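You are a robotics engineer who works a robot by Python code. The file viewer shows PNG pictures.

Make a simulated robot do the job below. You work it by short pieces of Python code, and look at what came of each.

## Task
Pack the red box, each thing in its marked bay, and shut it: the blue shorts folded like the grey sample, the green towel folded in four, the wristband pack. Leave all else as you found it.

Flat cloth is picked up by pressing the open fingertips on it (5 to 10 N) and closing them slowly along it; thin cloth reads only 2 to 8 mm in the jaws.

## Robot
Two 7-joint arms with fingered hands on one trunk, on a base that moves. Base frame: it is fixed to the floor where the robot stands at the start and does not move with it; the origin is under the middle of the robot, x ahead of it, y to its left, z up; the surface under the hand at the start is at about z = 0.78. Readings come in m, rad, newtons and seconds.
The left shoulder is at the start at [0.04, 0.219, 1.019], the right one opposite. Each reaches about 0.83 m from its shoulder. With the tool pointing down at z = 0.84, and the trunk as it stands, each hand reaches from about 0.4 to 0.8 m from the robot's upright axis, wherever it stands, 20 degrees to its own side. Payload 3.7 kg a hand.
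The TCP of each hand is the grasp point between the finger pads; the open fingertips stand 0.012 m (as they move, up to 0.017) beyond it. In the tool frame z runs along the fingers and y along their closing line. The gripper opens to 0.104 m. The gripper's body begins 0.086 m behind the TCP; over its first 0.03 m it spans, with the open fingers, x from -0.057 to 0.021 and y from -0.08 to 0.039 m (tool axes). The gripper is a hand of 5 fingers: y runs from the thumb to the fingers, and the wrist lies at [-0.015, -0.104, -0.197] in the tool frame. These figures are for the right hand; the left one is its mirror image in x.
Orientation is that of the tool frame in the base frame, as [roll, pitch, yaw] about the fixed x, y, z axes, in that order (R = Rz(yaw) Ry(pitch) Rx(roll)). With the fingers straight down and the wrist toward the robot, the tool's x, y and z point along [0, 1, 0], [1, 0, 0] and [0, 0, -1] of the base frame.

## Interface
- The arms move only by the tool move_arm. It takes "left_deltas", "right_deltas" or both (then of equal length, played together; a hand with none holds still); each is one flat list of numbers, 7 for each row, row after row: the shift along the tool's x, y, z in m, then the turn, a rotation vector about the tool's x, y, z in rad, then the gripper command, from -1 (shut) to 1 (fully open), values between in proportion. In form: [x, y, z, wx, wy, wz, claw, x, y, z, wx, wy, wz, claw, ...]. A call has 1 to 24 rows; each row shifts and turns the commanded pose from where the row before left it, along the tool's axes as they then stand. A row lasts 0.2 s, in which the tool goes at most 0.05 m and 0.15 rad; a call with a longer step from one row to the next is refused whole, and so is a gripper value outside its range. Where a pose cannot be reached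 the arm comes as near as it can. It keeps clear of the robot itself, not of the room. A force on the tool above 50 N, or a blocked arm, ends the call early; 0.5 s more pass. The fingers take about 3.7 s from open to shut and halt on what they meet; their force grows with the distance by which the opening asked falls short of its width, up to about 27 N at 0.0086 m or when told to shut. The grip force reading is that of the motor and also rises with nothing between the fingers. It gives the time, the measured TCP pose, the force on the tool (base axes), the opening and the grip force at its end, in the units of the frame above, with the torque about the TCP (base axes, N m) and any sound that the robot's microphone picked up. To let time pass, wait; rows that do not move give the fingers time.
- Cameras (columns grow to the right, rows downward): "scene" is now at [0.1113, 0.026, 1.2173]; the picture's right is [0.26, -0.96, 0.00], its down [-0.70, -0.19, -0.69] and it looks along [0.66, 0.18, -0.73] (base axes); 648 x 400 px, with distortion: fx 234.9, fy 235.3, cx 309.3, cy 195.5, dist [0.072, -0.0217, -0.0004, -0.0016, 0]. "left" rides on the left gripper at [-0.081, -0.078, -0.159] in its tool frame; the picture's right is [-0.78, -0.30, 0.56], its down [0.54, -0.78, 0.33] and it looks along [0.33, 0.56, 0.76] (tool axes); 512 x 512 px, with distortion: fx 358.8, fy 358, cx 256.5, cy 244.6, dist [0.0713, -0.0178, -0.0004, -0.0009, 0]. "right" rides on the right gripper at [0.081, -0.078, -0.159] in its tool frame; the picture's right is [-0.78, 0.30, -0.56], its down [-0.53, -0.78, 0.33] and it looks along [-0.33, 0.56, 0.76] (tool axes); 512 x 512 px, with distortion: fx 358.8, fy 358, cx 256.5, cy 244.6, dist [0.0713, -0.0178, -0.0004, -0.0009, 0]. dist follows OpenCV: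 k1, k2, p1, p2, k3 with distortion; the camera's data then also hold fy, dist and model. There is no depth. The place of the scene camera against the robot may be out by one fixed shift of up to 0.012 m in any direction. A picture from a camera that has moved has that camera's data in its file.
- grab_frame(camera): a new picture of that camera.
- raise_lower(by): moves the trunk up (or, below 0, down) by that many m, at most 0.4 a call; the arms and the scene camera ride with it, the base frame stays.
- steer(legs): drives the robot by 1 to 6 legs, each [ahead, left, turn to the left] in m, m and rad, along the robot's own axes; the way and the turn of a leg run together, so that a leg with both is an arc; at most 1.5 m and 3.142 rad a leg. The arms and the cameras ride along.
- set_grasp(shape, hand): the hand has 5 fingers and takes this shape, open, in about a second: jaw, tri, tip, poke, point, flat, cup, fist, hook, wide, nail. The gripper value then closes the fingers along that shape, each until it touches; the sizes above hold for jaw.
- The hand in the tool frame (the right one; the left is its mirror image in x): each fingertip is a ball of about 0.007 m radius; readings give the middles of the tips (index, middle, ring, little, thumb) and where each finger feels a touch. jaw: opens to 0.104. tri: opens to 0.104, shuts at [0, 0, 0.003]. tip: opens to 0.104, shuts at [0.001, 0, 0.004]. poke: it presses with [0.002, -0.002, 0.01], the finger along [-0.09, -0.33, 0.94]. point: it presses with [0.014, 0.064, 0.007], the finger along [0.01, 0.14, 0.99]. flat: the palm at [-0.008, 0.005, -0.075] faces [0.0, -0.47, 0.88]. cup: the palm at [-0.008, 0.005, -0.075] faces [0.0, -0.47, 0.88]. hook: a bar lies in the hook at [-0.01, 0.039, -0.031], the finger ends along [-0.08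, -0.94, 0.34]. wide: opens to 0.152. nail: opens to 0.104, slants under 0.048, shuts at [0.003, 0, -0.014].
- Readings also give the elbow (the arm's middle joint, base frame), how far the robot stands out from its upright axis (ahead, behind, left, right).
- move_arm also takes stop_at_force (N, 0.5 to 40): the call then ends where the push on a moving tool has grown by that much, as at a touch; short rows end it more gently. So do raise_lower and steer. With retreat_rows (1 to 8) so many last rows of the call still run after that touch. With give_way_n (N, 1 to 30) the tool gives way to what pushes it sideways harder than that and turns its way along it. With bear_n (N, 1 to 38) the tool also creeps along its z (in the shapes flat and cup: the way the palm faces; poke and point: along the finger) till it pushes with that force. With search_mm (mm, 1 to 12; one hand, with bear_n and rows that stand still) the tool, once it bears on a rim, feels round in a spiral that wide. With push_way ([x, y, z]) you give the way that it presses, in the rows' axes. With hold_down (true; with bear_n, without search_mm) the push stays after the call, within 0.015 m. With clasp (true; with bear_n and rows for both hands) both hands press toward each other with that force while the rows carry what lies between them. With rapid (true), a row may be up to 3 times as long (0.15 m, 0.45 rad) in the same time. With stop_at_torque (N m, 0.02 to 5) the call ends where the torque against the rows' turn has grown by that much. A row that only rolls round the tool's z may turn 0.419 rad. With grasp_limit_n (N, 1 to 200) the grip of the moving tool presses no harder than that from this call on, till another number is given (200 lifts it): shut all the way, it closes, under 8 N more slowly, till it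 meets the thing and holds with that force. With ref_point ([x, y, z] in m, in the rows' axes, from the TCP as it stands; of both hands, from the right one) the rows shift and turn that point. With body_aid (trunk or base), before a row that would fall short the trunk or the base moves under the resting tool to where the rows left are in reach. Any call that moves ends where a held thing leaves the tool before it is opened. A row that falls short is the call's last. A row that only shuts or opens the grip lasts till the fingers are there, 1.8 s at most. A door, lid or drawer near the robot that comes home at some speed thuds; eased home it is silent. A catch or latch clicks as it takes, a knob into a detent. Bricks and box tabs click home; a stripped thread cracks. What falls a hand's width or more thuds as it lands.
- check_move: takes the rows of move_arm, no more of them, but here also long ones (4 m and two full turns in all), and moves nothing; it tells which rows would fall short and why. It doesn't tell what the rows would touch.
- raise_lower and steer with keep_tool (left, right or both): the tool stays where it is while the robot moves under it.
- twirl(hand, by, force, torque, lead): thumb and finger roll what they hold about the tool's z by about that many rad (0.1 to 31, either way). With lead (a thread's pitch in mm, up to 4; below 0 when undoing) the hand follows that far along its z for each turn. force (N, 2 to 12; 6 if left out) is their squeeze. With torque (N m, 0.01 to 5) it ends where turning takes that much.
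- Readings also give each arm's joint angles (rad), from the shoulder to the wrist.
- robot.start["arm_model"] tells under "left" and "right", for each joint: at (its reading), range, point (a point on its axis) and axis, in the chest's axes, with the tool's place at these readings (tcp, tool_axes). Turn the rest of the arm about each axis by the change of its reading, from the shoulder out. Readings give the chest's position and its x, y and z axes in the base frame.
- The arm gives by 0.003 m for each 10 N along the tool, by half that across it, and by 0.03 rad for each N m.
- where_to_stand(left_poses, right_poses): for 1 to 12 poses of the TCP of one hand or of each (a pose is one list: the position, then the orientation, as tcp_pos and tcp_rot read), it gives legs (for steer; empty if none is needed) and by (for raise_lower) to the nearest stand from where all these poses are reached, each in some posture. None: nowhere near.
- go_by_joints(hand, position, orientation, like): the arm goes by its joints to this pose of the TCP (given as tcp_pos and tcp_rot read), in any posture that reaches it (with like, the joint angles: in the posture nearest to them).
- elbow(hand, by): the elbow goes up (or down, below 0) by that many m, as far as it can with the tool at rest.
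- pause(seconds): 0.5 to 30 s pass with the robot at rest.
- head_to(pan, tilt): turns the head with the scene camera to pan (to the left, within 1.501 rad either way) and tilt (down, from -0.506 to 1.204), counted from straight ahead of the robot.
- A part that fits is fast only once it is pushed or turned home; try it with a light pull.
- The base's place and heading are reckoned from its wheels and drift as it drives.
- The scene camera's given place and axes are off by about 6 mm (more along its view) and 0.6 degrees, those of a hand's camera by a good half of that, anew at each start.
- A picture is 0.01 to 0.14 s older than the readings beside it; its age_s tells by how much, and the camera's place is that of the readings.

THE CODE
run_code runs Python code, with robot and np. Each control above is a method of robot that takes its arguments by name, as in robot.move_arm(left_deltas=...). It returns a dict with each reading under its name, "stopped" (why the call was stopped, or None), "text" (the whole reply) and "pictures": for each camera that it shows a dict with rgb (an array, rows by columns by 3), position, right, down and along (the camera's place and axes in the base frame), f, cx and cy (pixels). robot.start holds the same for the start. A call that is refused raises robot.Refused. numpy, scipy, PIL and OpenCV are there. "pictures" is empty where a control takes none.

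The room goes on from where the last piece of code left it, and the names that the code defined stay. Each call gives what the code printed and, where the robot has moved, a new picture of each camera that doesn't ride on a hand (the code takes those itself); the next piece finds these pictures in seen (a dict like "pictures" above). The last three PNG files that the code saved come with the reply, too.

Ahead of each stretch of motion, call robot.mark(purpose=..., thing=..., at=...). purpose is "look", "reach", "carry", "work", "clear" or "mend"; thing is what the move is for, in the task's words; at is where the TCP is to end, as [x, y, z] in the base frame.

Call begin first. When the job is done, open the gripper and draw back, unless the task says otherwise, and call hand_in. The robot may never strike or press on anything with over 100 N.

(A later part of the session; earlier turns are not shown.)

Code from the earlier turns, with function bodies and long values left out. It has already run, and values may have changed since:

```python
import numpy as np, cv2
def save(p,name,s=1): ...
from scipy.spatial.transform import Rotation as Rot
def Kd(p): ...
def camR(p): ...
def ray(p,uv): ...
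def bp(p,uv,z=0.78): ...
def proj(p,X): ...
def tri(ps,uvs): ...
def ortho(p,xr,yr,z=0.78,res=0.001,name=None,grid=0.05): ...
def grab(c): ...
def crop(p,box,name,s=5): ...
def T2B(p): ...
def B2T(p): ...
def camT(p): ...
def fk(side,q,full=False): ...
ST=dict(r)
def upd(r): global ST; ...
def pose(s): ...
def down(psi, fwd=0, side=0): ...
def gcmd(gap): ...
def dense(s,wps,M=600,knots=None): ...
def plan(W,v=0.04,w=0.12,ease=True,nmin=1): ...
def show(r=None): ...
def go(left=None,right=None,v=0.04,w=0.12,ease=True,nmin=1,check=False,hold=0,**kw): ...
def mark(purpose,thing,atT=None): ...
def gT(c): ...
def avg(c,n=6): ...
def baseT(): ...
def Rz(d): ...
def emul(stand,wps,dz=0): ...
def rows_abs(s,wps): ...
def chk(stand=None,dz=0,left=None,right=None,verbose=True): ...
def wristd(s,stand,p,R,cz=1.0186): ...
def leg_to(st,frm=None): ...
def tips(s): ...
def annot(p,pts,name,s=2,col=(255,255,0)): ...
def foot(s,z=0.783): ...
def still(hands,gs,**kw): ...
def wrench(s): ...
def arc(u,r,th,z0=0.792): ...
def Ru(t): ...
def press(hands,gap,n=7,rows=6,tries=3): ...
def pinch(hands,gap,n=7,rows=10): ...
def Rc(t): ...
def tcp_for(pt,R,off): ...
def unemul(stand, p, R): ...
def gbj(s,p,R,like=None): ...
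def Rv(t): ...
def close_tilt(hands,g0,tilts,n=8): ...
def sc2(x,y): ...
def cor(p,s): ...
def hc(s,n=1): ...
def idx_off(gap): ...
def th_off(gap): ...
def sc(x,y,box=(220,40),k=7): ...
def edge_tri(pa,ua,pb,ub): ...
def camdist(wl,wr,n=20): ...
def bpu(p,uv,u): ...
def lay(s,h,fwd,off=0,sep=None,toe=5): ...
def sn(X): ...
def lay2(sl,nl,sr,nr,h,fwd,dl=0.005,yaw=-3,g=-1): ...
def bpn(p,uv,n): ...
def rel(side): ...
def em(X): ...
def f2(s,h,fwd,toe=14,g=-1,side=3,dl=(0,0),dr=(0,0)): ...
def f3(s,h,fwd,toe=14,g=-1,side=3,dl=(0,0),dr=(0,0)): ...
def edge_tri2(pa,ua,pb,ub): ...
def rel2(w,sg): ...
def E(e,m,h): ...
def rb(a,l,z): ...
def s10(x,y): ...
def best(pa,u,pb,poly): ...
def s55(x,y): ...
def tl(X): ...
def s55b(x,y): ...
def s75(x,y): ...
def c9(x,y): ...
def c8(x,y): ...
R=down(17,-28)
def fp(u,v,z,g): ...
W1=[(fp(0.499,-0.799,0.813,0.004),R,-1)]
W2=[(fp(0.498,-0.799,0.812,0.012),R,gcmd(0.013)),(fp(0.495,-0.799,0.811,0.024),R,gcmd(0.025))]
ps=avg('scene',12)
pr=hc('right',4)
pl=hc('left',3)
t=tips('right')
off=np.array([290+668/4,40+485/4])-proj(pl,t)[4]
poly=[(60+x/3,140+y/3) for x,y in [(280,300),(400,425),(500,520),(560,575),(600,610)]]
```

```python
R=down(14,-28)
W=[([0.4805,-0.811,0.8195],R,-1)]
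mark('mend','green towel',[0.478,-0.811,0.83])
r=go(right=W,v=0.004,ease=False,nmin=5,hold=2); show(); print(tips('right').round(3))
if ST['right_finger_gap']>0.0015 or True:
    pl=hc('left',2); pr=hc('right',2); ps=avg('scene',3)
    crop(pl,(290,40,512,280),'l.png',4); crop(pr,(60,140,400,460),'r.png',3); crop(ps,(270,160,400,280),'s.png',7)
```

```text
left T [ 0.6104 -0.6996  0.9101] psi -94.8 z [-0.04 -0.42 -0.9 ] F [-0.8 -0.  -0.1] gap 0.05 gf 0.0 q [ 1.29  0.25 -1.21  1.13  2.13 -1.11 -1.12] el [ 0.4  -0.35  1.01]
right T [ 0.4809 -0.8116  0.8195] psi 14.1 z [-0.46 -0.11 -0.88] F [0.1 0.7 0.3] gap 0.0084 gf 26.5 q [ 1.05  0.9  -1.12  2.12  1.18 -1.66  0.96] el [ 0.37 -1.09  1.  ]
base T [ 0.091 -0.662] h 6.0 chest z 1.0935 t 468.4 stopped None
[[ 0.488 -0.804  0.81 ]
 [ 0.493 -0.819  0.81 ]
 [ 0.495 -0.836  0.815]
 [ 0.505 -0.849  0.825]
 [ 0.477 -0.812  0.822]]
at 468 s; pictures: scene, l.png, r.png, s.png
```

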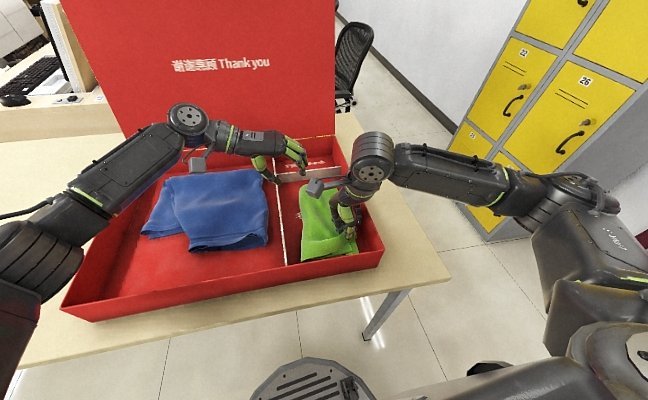

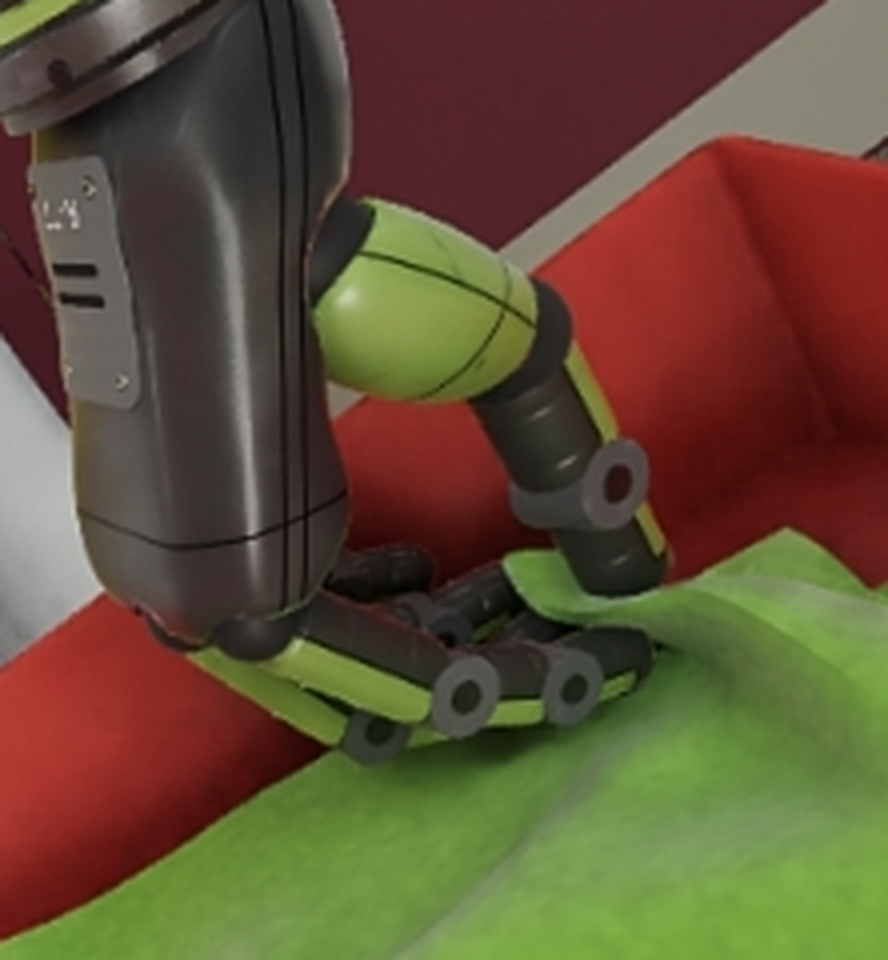

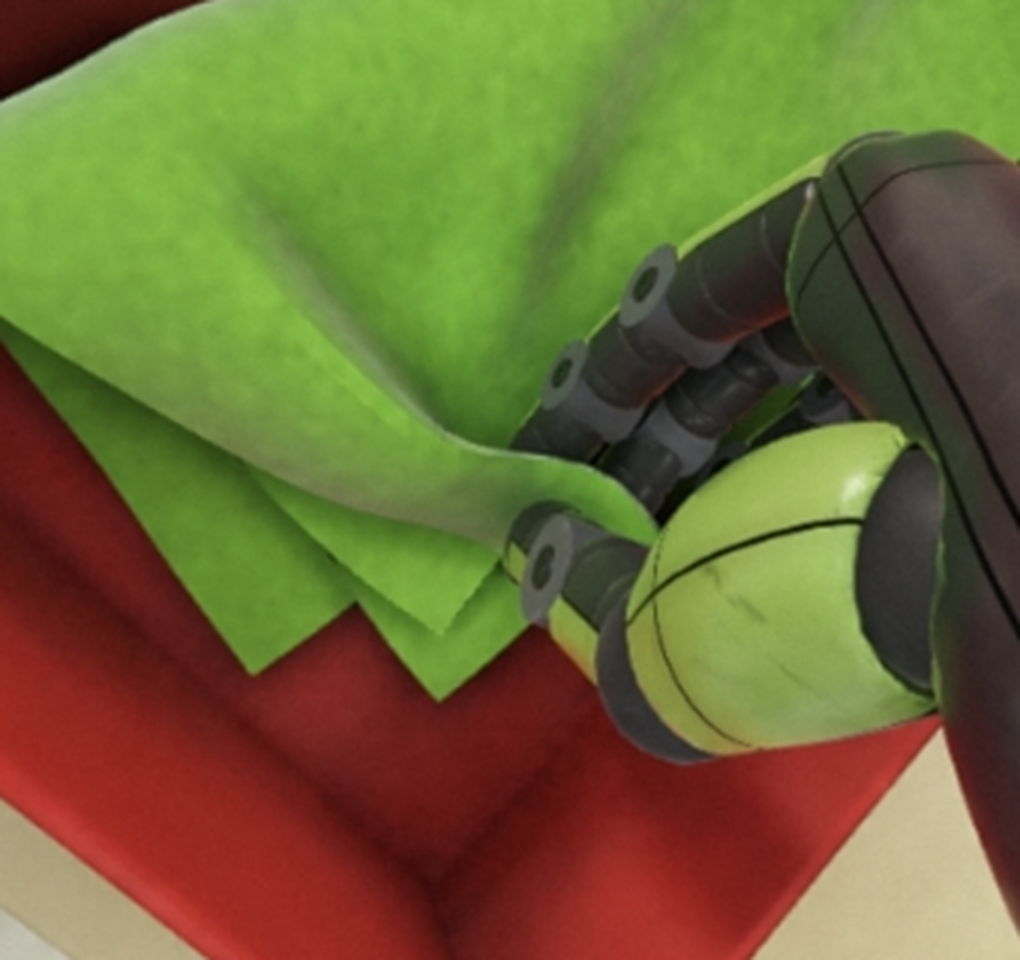

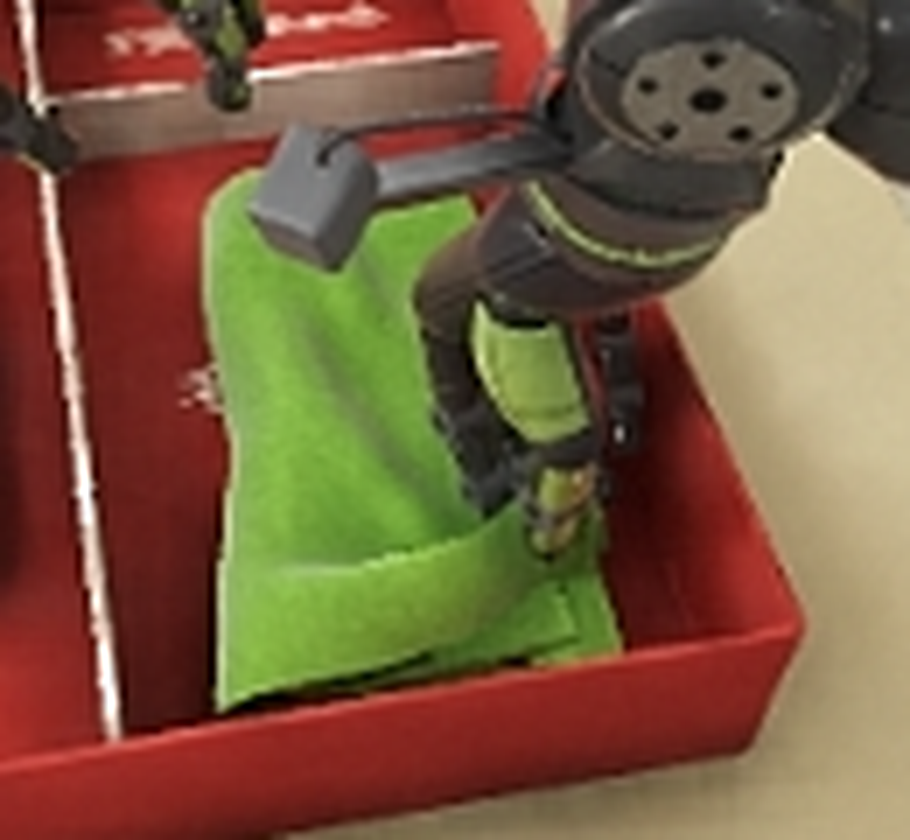

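```python
R=down(14,-31)
r=go(right=[([0.479,-0.812,0.833],R,-1)],v=0.005); show(); print(tips('right').round(3))
pl=hc('left',2); pr=hc('right',2); ps=avg('scene',6)
crop(pl,(290,40,512,280),'l.png',4); crop(pr,(60,140,400,460),'r.png',3); crop(ps,(290,205,375,272),'s.png',11)
```

```text
left T [ 0.6104 -0.6996  0.9101] psi -94.8 z [-0.04 -0.42 -0.9 ] F [-0.7 -0.  -0.3] gap 0.05 gf 0.1 q [ 1.29  0.25 -1.21  1.13  2.13 -1.11 -1.12] el [ 0.4  -0.35  1.01]
right T [ 0.4791 -0.8117  0.8333] psi 14.0 z [-0.5  -0.12 -0.86] F [ 0.5  0.6 -0.2] gap 0.0071 gf 27.0 q [ 1.08  0.88 -1.1   2.09  1.25 -1.72  0.95] el [ 0.37 -1.09  1.  ]
base T [ 0.091 -0.662] h 6.0 chest z 1.0935 t 469.4 stopped None
[[ 0.488 -0.807  0.823]
 [ 0.491 -0.82   0.823]
 [ 0.491 -0.836  0.829]
 [ 0.503 -0.85   0.839]
 [ 0.477 -0.812  0.835]]
at 469 s; pictures: scene, l.png, r.png, s.png
```

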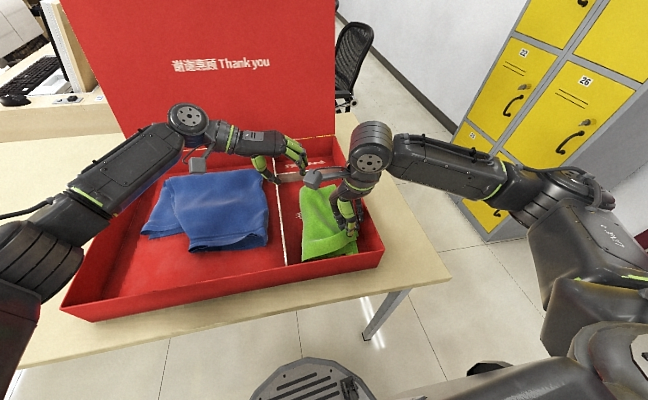

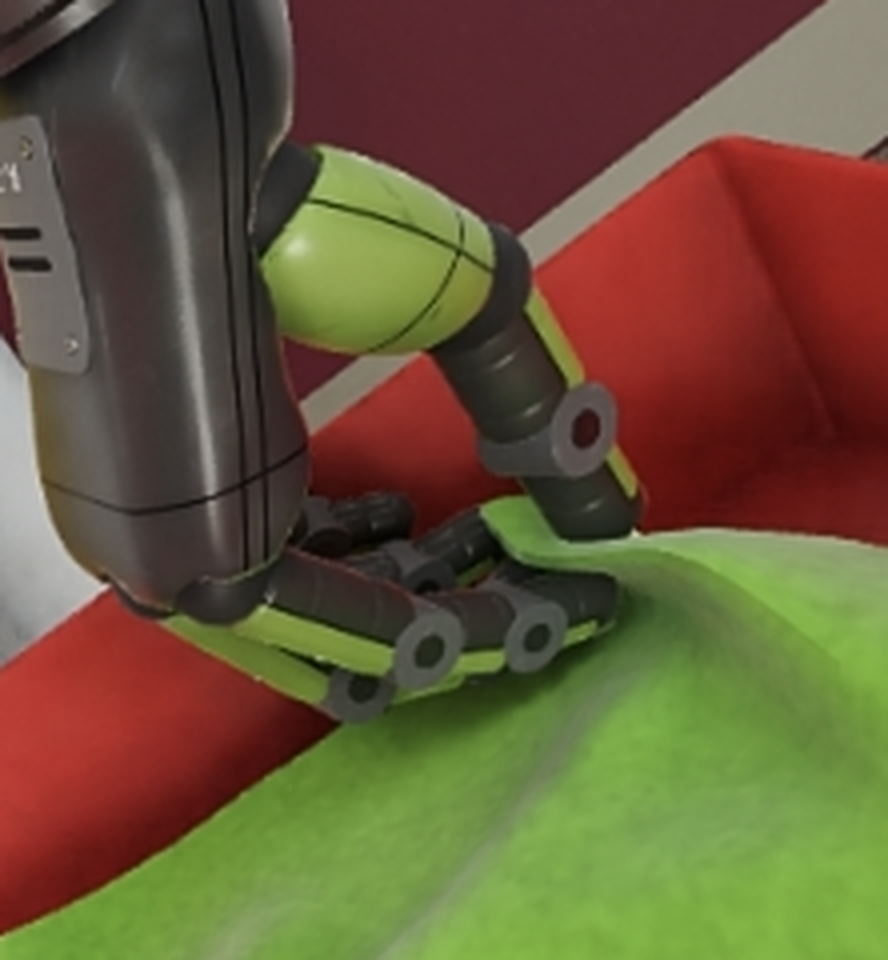

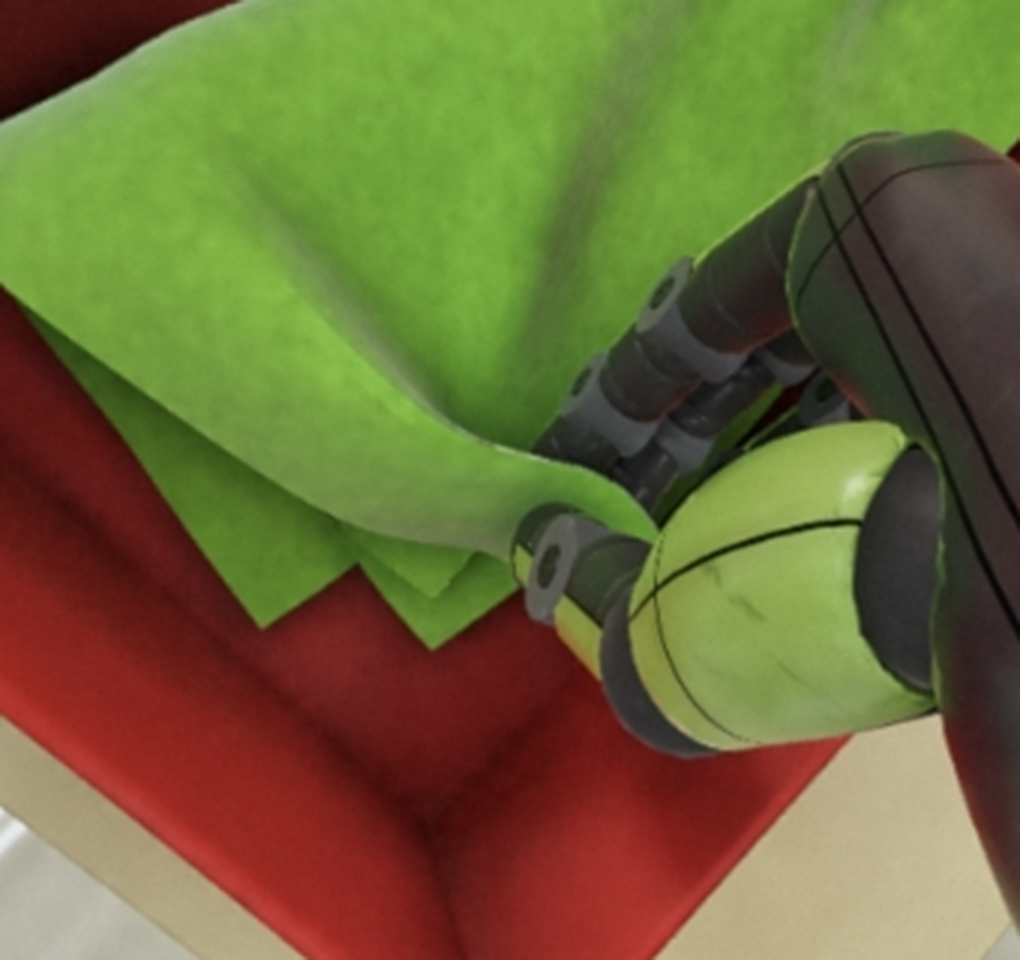

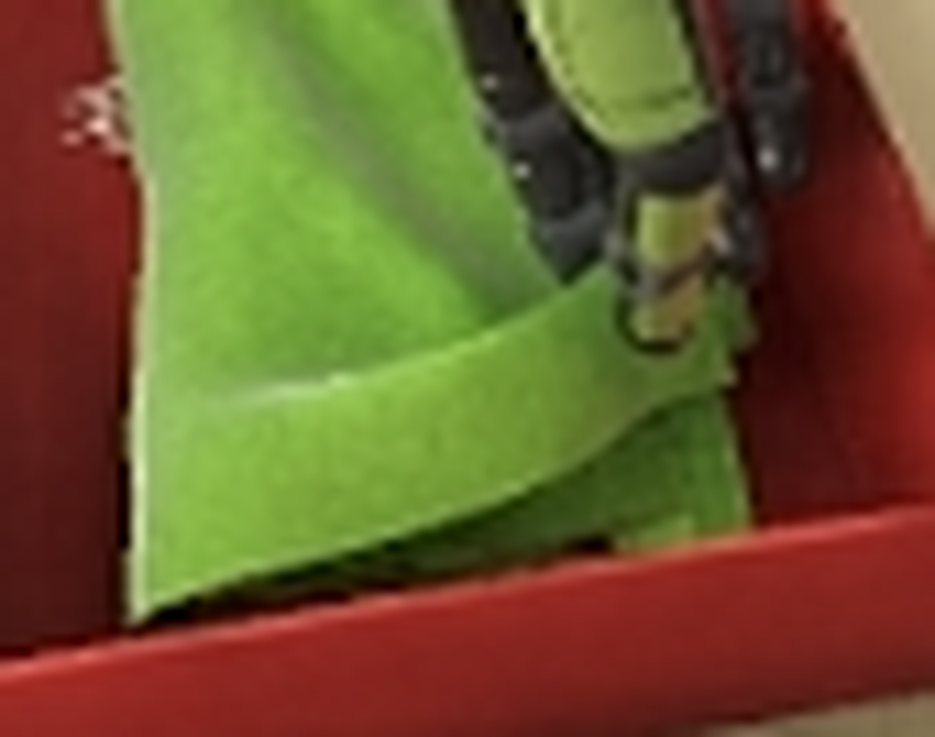

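```python
R=down(14,-31)
W=[([0.477,-0.812,0.833],R,gcmd(0.0135))]
mark('mend','green towel',[0.452,-0.815,0.829])
r=go(right=W,v=0.004,ease=False,nmin=3)
W=[([0.453,-0.815,0.829],R,gcmd(0.0165))]
r=go(right=W,v=0.004); show(); print(tips('right').round(3))
pl=hc('left',2); pr=hc('right',2); ps=avg('scene',6)
crop(pl,(290,40,512,280),'l.png',4); crop(pr,(60,140,400,460),'r.png',3); crop(ps,(285,175,385,272),'s.png',9)
```

```text
left T [ 0.6104 -0.6996  0.9101] psi -94.8 z [-0.04 -0.42 -0.9 ] F [-0.9  0.  -0.3] gap 0.05 gf 0.1 q [ 1.29  0.25 -1.21  1.13  2.13 -1.11 -1.12] el [ 0.4  -0.35  1.01]
right T [ 0.4533 -0.8154  0.8289] psi 14.3 z [-0.5  -0.13 -0.86] F [0.4 0.2 0.2] gap 0.0162 gf 0.2 q [ 1.05  0.91 -1.11  2.18  1.24 -1.72  1.  ] el [ 0.36 -1.09  1.  ]
base T [ 0.091 -0.662] h 6.0 chest z 1.0935 t 472.2 stopped None
[[ 0.462 -0.808  0.818]
 [ 0.467 -0.823  0.818]
 [ 0.473 -0.838  0.821]
 [ 0.484 -0.851  0.831]
 [ 0.438 -0.82   0.835]]
at 472 s; pictures: scene, l.png, r.png, s.png
```

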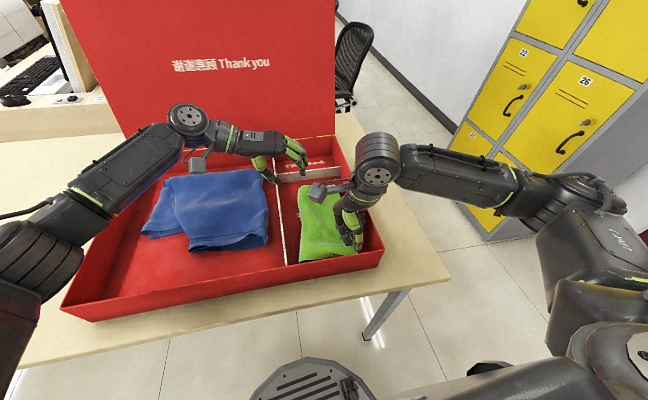

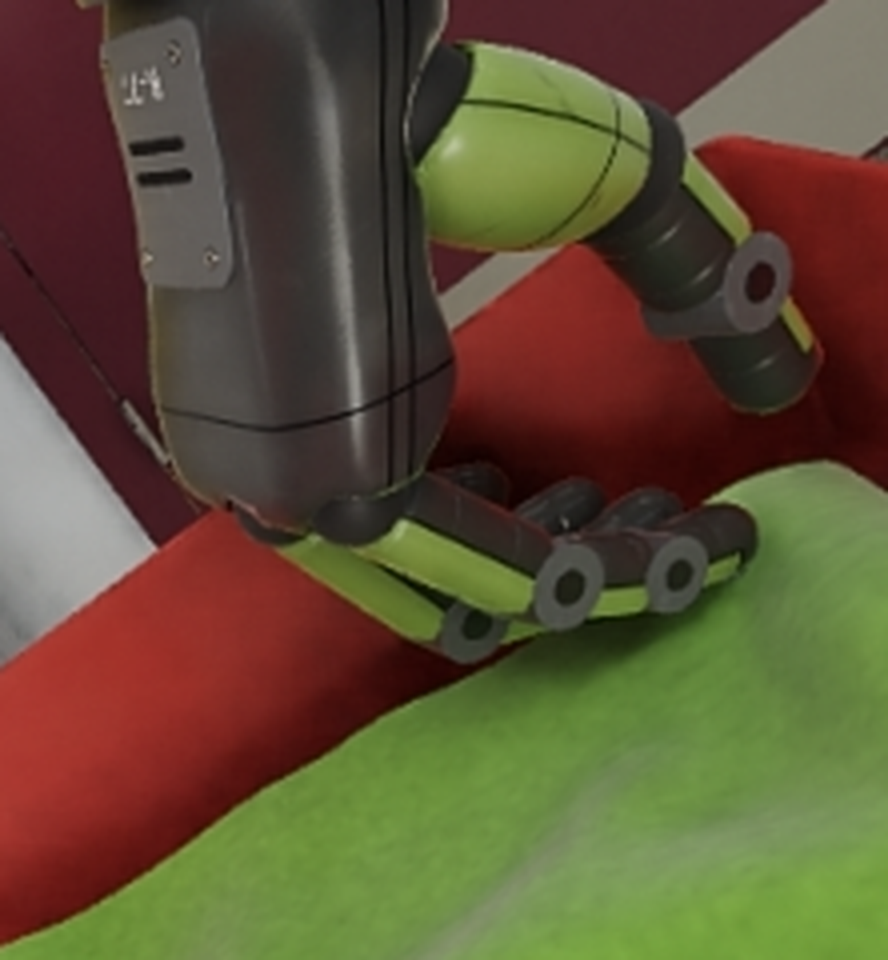

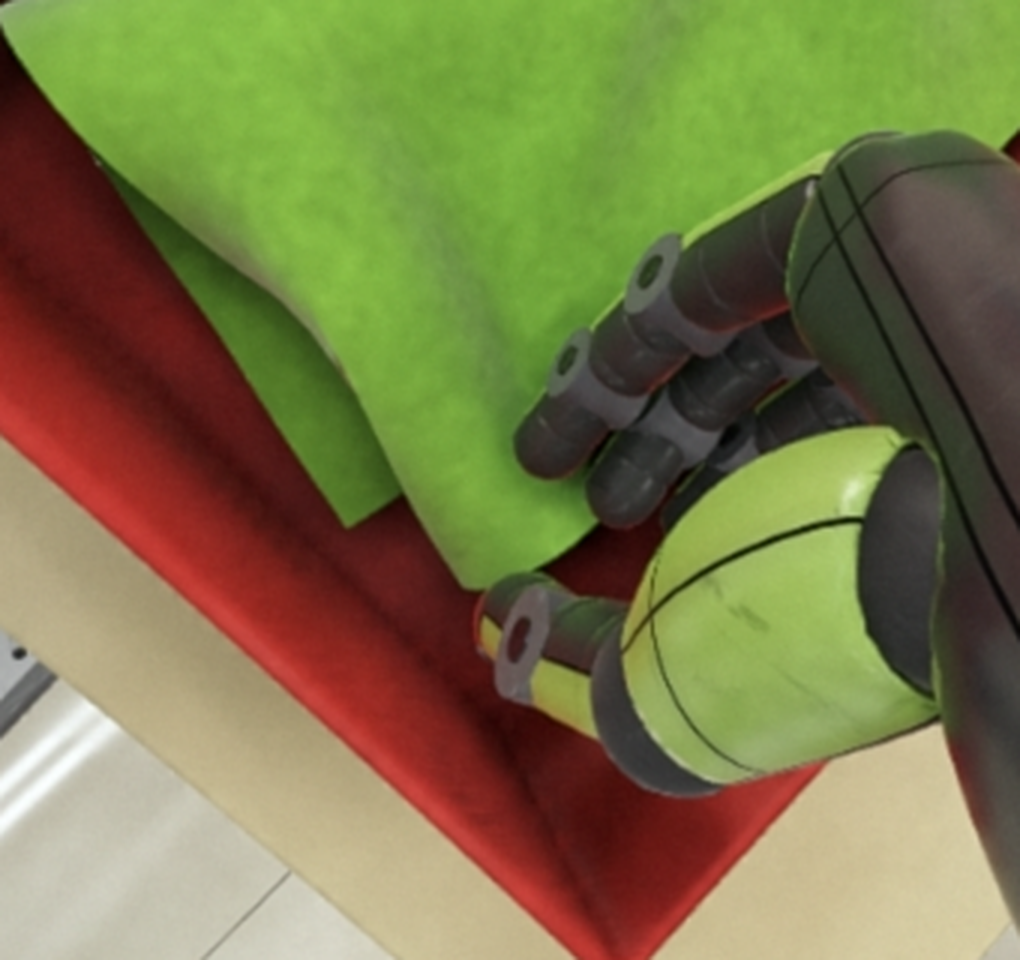

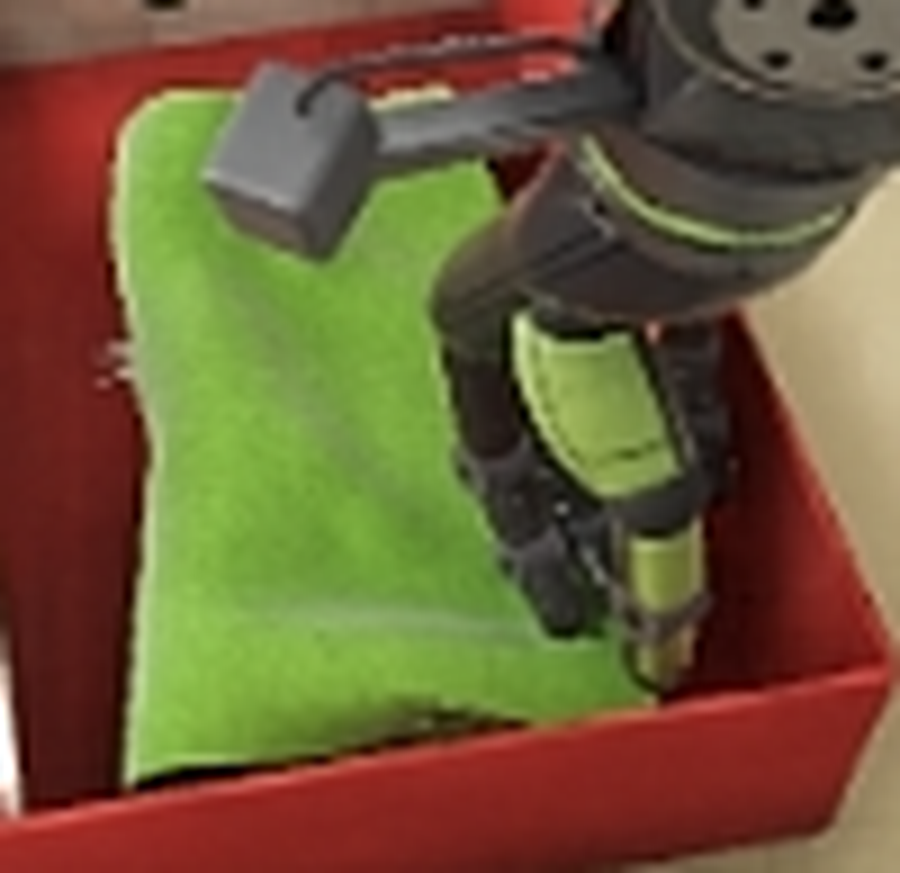

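```python
W=[([0.457,-0.813,0.865],down(15,-28),gcmd(0.02)),([0.48,-0.87,0.935],down(30,-8),gcmd(0.04))]
mark('clear','green towel',W[-1][0])
r=go(right=W,v=0.02,w=0.08); show()
pl=hc('left',2); pr=hc('right',3); ps=avg('scene',8)
save(pr,'r.png',2); ortho(pr,(0.40,0.72),(-0.88,-0.65),z=0.80,res=0.00035,name='o.png',grid=0.02); crop(ps,(280,170,385,272),'s.png',9)
```

```text
left T [ 0.6107 -0.6993  0.9099] psi -94.8 z [-0.04 -0.42 -0.9 ] F [-0.8 -0.  -0.2] gap 0.05 gf 0.0 q [ 1.29  0.25 -1.21  1.12  2.13 -1.11 -1.13] el [ 0.4  -0.35  1.01]
right T [ 0.4797 -0.8695  0.9349] psi 29.9 z [-0.12 -0.06 -0.99] F [-0.1  0.3  0.2] gap 0.0397 gf 0.0 q [ 1.09  1.29 -0.82  2.35  1.4  -1.44  0.58] el [ 0.28 -1.16  1.06]
base T [ 0.091 -0.662] h 6.0 chest z 1.0935 t 474.4 stopped None
at 474 s; pictures: scene, r.png, o.png, s.png
```

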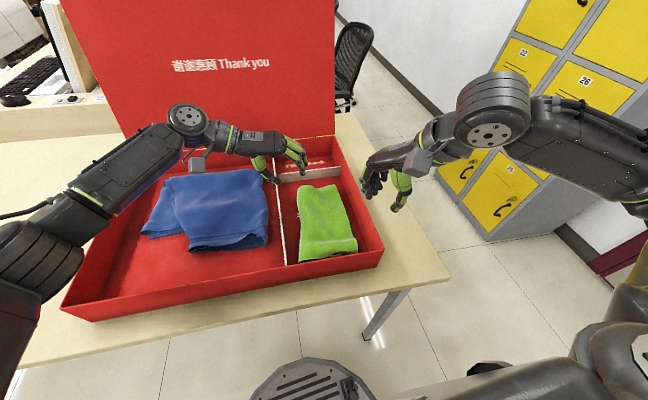

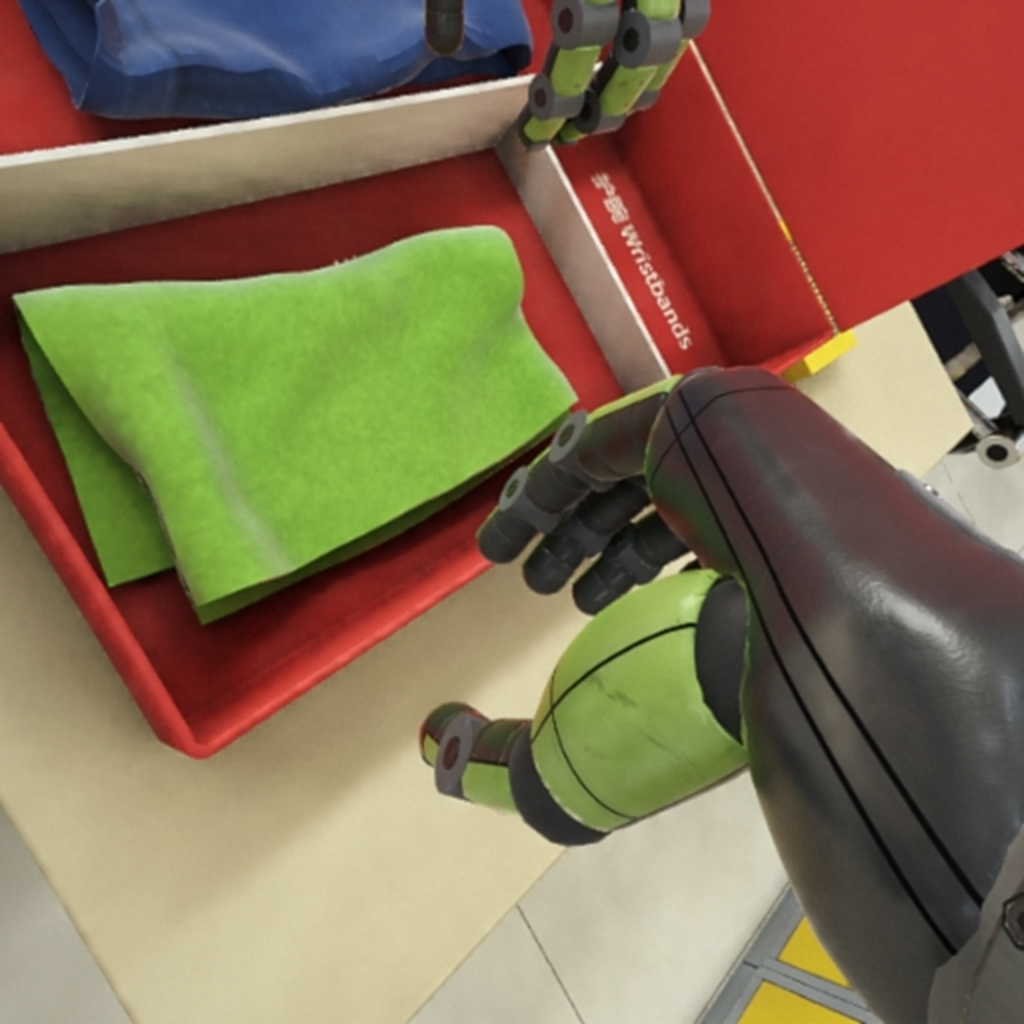

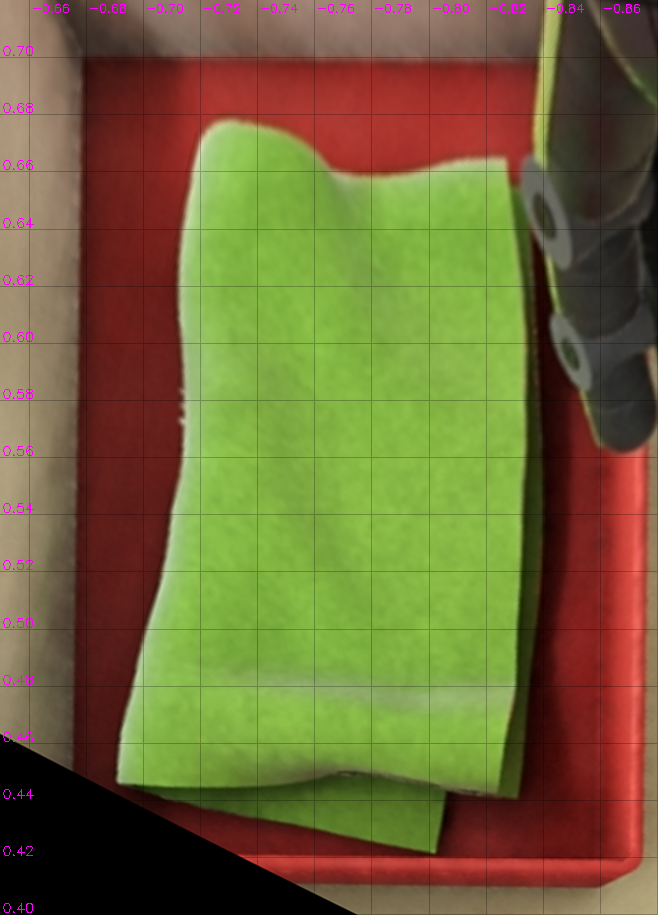

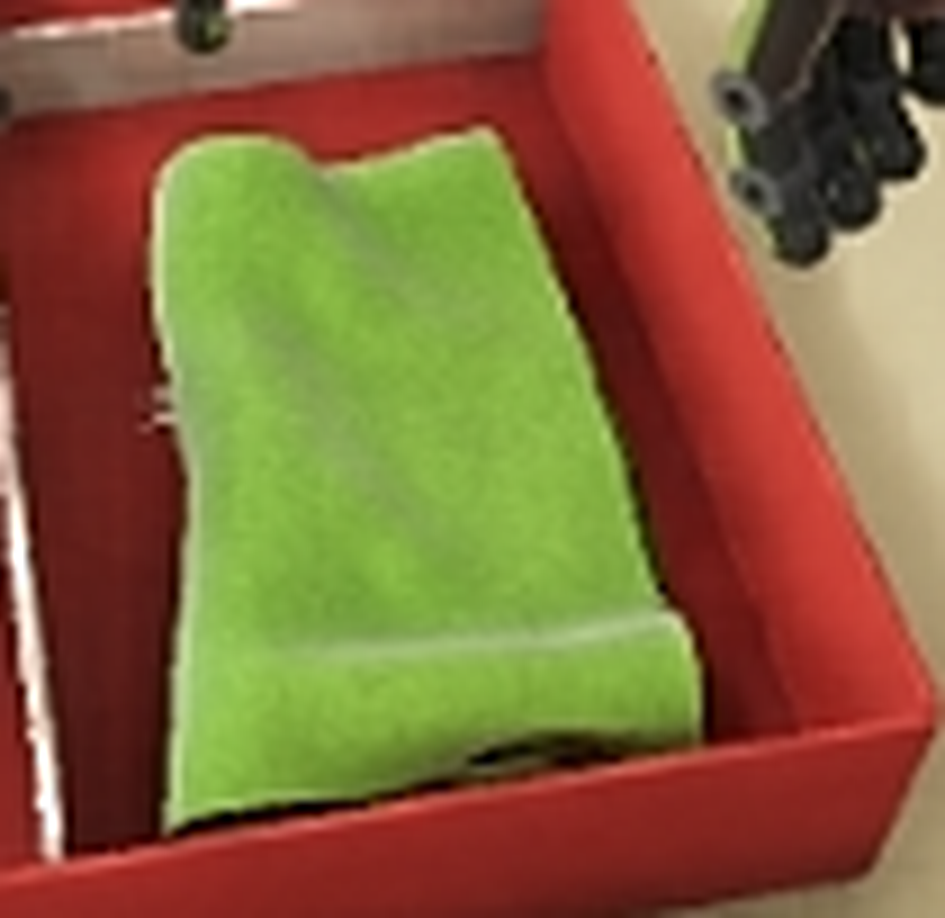

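```python
crop(pr,(360,80,460,210),'r.png',8)
for z in (0.78,0.80,0.81,0.82):
    print(z,bp(pr,[(391.5,111),(419,166),(425,165),(428.5,172),(407,187),(402,181),(393,188),(396,192)],z).round(3)[:,:2].tolist())
# earlier right-camera pose
import copy
def cam_at(s,pB,rotB):
    R=Rot.from_euler('xyz',rotB).as_matrix(); return R,np.array(pB)
print('table corner',bp(pr,[(487,213),(456,150)],0.78).round(3))
```

```text
0.78 [[0.961, -0.786], [0.958, -0.884], [0.974, -0.888], [0.974, -0.901], [0.903, -0.9], [0.899, -0.888], [0.872, -0.889], [0.873, -0.896]]
0.8 [[0.926, -0.788], [0.923, -0.881], [0.939, -0.885], [0.938, -0.897], [0.872, -0.896], [0.868, -0.884], [0.842, -0.885], [0.844, -0.892]]
0.81 [[0.909, -0.79], [0.906, -0.879], [0.921, -0.883], [0.92, -0.894], [0.856, -0.893], [0.853, -0.882], [0.827, -0.883], [0.829, -0.89]]
0.82 [[0.891, -0.791], [0.889, -0.877], [0.903, -0.881], [0.902, -0.892], [0.84, -0.891], [0.837, -0.881], [0.813, -0.881], [0.814, -0.888]]
table corner [[ 1.076 -1.025  0.78 ]
 [ 1.083 -0.899  0.78 ]]
at 474 s; pictures: r.png
```

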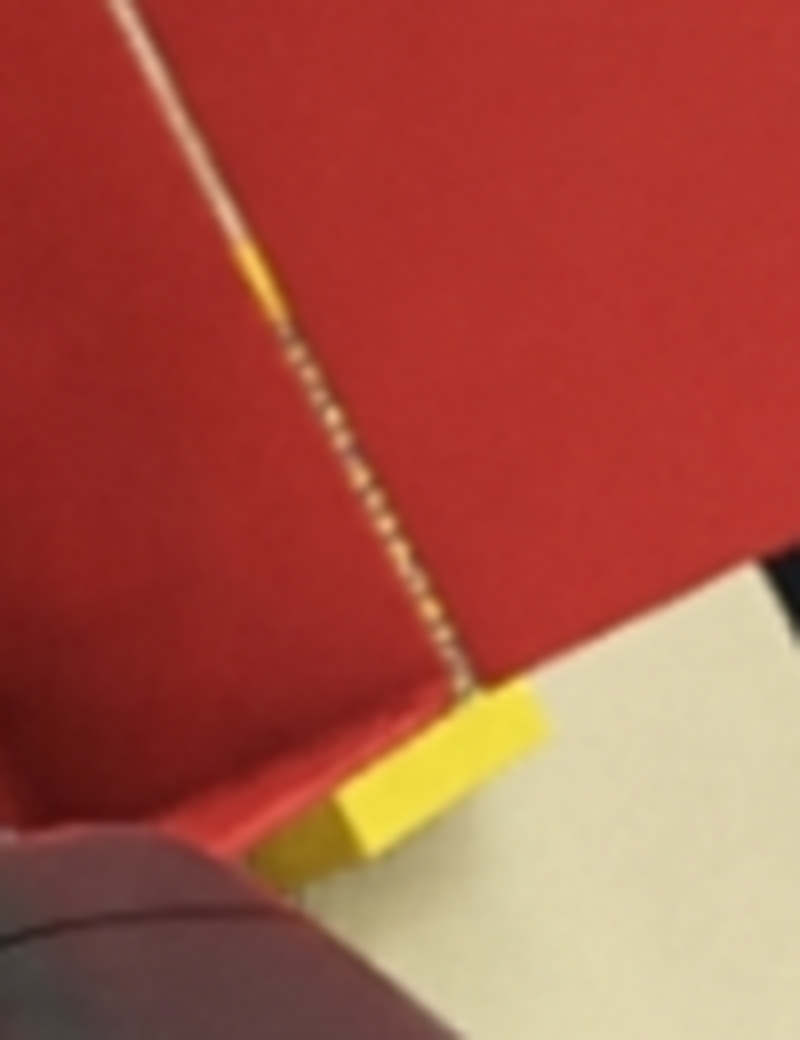

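```python
print('lockers',bp(ps,[(433,178),(487,242),(555,232),(648,300),(340,8)],0.0).round(2).tolist())
print('leg',bp(ps,[(367,338)],0.0).round(3).tolist(),'table corner',bp(ps,[(451,279),(352,112)],0.78).round(3).tolist())
ortho(ps,(-0.3,1.9),(-2.6,-0.4),z=0.0,res=0.0025,name='o.png',grid=0.2)
save(ps,'s.png',2)
```

```text
lockers [[1.32, -1.84, 0.0], [0.76, -1.87, 0.0], [0.75, -2.31, 0.0], [0.32, -2.44, 0.0], [6.49, -2.49, 0.0]]
leg [[0.394, -0.984, 0.0]] table corner [[0.354, -1.012, 0.78], [1.061, -1.008, 0.78]]
at 474 s; pictures: o.png, s.png
```

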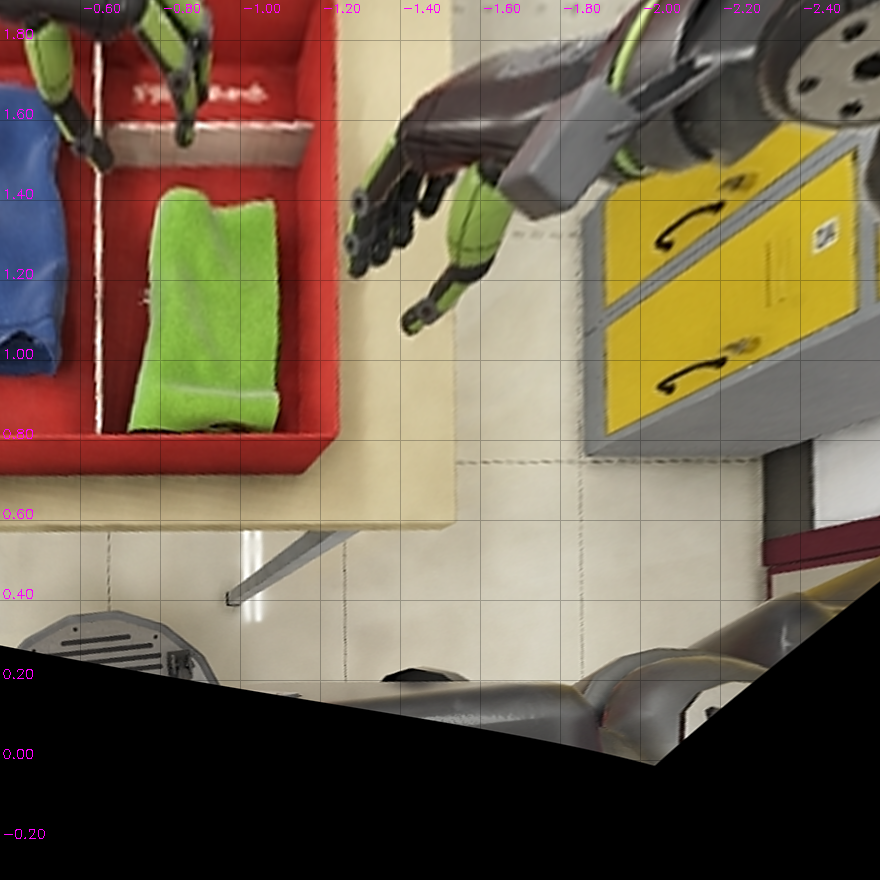

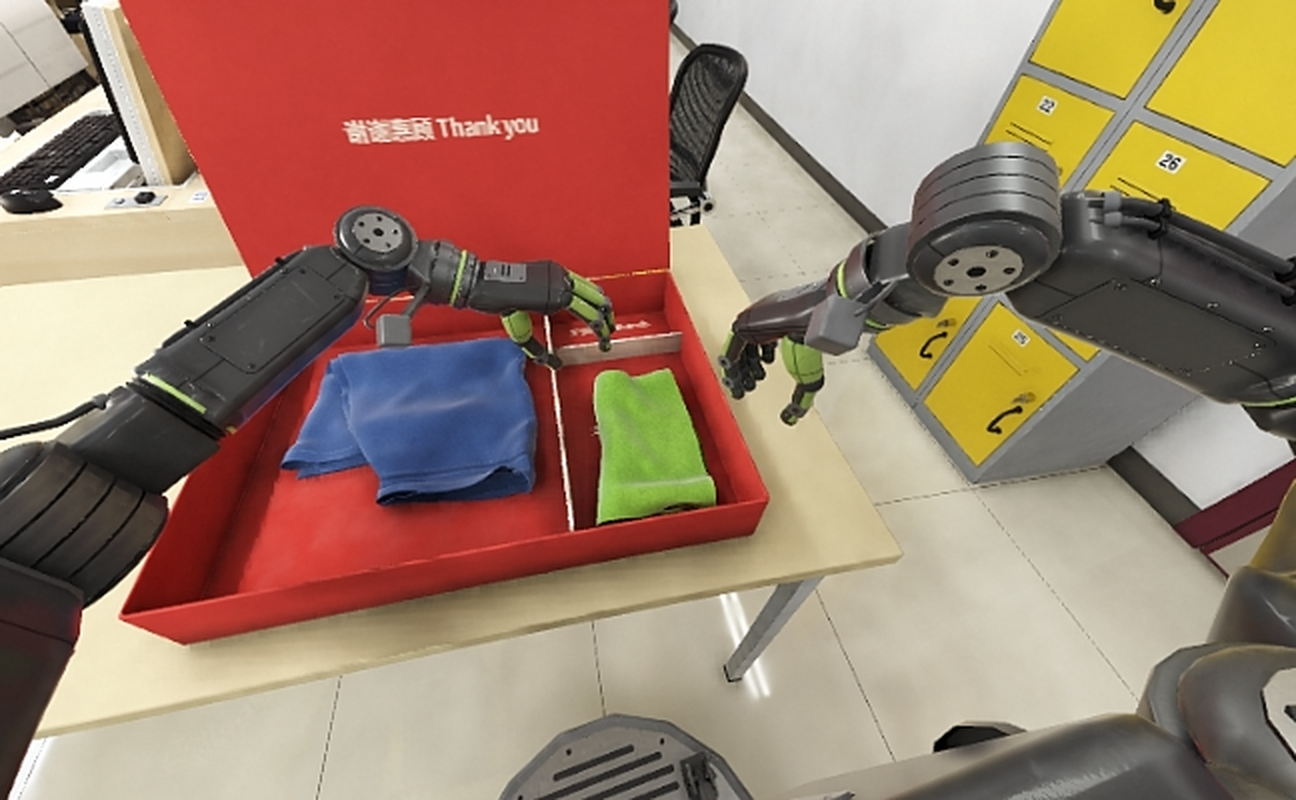

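```python
ways=[(0.0,-1.00,20),(0.20,-1.35,48),(0.55,-1.34,75)]
b=baseT(); legs=[]; cur=np.array(b,float)
for w in ways: legs.append(leg_to(w,cur)); cur=np.array(w,float)
def sim(legs,b):
    P=[];x=np.array(b[:2],float);h=b[2]
    for a,l,t in legs:
        for i in range(40):
            x=x+(Rz(h+np.degrees(t)/80)@np.array([a,l,0])/40)[:2]; h+=np.degrees(t)/40; P.append([*x,h])
    return np.array(P)
P=sim(legs,b); print(np.round(legs,3),P[-1])
print('leg dist',np.linalg.norm(P[:,:2]-[0.394,-0.984],axis=1).reshape(3,40).min(1))
def rel(p): return (Rz(-b[2])@(np.array(p)-[b[0],b[1],0]))
el=rel(B2T(ST['right_elbow'])); print(el)
E=np.array([Rz(h)@el+[x,y,0] for x,y,h in P]); print(E[::10].round(2)[:,:2].tolist())
H=np.array([Rz(h)@rel(pose('right')[0])+[x,y,0] for x,y,h in P]); print(H[::10].round(2)[:,:2].tolist(),H[-1])
st=ways[-1]
chk(st,0,right=[([0.895,-0.95,0.93],down(90),0),([0.895,-0.842,0.88],down(90),0),([0.895,-0.842,0.797],down(90),0),([0.895,-0.97,0.89],down(90),0),([0.748,-0.97,0.90],down(90),0),([0.748,-0.765,0.89],down(90),0),([0.748,-0.765,0.80],down(90),0)])
WL=[(rb(0.42,0.05,0.97),down(-70,20),gcmd(0.05)),(rb(0.34,0.22,0.98),down(-35,15),gcmd(0.05))]
go(left=WL,check=True)
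```

```text
[[-0.165 -0.31   0.245]
 [-0.03  -0.406  0.489]
 [ 0.177 -0.306  0.471]] [ 0.55000313 -1.34000265 75.        ]
leg dist [0.38553126 0.37435421 0.37987607]
[ 0.13687513 -0.51844091  1.0589    ]
[[0.28, -1.17], [0.28, -1.24], [0.29, -1.31], [0.29, -1.38], [0.31, -1.45], [0.4, -1.5], [0.49, -1.54], [0.59, -1.58], [0.69, -1.59], [0.8, -1.55], [0.91, -1.49], [1.01, -1.42]]
[[0.48, -0.88], [0.46, -0.93], [0.45, -0.99], [0.43, -1.05], [0.43, -1.11], [0.48, -1.15], [0.52, -1.19], [0.58, -1.22], [0.64, -1.24], [0.71, -1.2], [0.77, -1.16], [0.83, -1.1]] [ 0.88293093 -1.05101939  0.9349    ]
(0.55, -1.34, 75) right hand would fall short: row 7 (row 7: the arm would meet the other arm; short by 0.07 m and 0.0 rad; the last pose is in reach with the trunk moved by -0.1 m; with body_aid the robot looks for a place from which the rows are in reach)
12 rows; every row is in reach
left fingertips at the last pose, as now bent (base frame): [[0.514, -0.326, 0.985], [0.52, -0.31, 0.985], [0.527, -0.294, 0.988], [0.531, -0.281, 1.001], [0.458, -0.296, 0.969]]
at 474 s; pictures: scene
```

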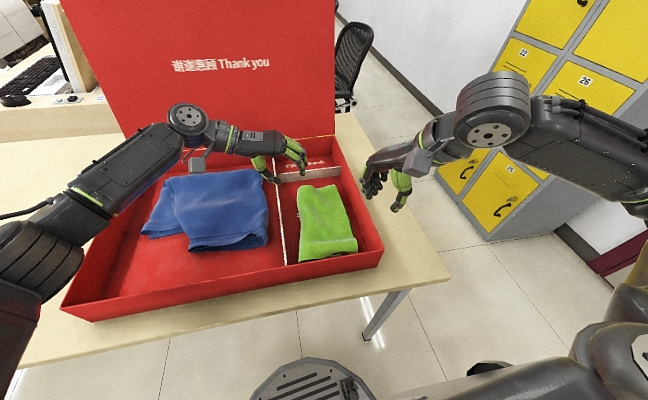

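```python
mark('clear','green towel',WL[-1][0])
r=go(left=WL,v=0.045,w=0.13); show()
mark('reach','wristband pack',[0.883,-1.051,0.935])
r=upd(robot.steer(legs=legs)); show(); print(r['text'][-500:])
ps=avg('scene',4); pr=hc('right',3); pl=hc('left',2)
save(ps,'s.png',2); save(pr,'r.png',2); save(pl,'l.png',2)
```

```text
left T [ 0.4061 -0.4064  0.9816] psi -35.3 z [ 0.21 -0.15 -0.97] F [-0.6 -0.1 -0.6] gap 0.05 gf 0.2 q [ 1.45  1.68 -1.21  2.51  1.63 -0.81  0.19] el [ 0.07 -0.12  1.1 ]
right T [ 0.4789 -0.8691  0.9354] psi 29.8 z [-0.12 -0.07 -0.99] F [ 0.   0.1 -0.1] gap 0.0397 gf 0.1 q [ 1.09  1.29 -0.82  2.34  1.4  -1.44  0.58] el [ 0.28 -1.16  1.06]
base T [ 0.091 -0.662] h 6.0 chest z 1.0924 t 477.2 stopped None
left T [ 0.4191 -0.9551  0.9809] psi 33.8 z [ 0.21  0.15 -0.97] F [-0.2 -0.4 -0.5] gap 0.05 gf 0.1 q [ 1.45  1.68 -1.21  2.51  1.63 -0.8   0.18] el [ 0.03 -1.17  1.1 ]
right T [ 0.8771 -1.0518  0.9351] psi 98.9 z [ 0.02 -0.13 -0.99] F [-0.4  0.1  0.2] gap 0.0397 gf 0.1 q [ 1.09  1.29 -0.82  2.34  1.4  -1.44  0.58] el [ 1.08 -1.34  1.06]
base T [ 0.543 -1.338] h 74.7 chest z 1.0926 t 484.1 stopped None
5, 0.027, 0.0037], [-0.0277, 0.0277, 0.0008], [-0.0417, 0.0294, -0.0122], [0.0004, -0.0289, 0.0037]]
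right_joint angles: [1.087, 1.292, -0.815, 2.344, 1.4, -1.438, 0.579]
right_elbow: [1.3501, -1.0709, 1.0582]
trunk travel left (down, up): [-0.33, 0.141]
robot x, y, heading: [0.8242, -1.1855, 1.526]
stands out: [0.43, 0.38, 0.6, 0.59]
chest position: [0.8257, -1.1858, 1.0926]
chest axes: [[0.0417, 0.9991, -0.0003], [-0.9991, 0.0417, 0.0004], [0.0004, 0.0003, 1.0]]
head pan, tilt: [-0.279, 0.848]
at 484 s; pictures: scene, s.png, r.png, l.png
```

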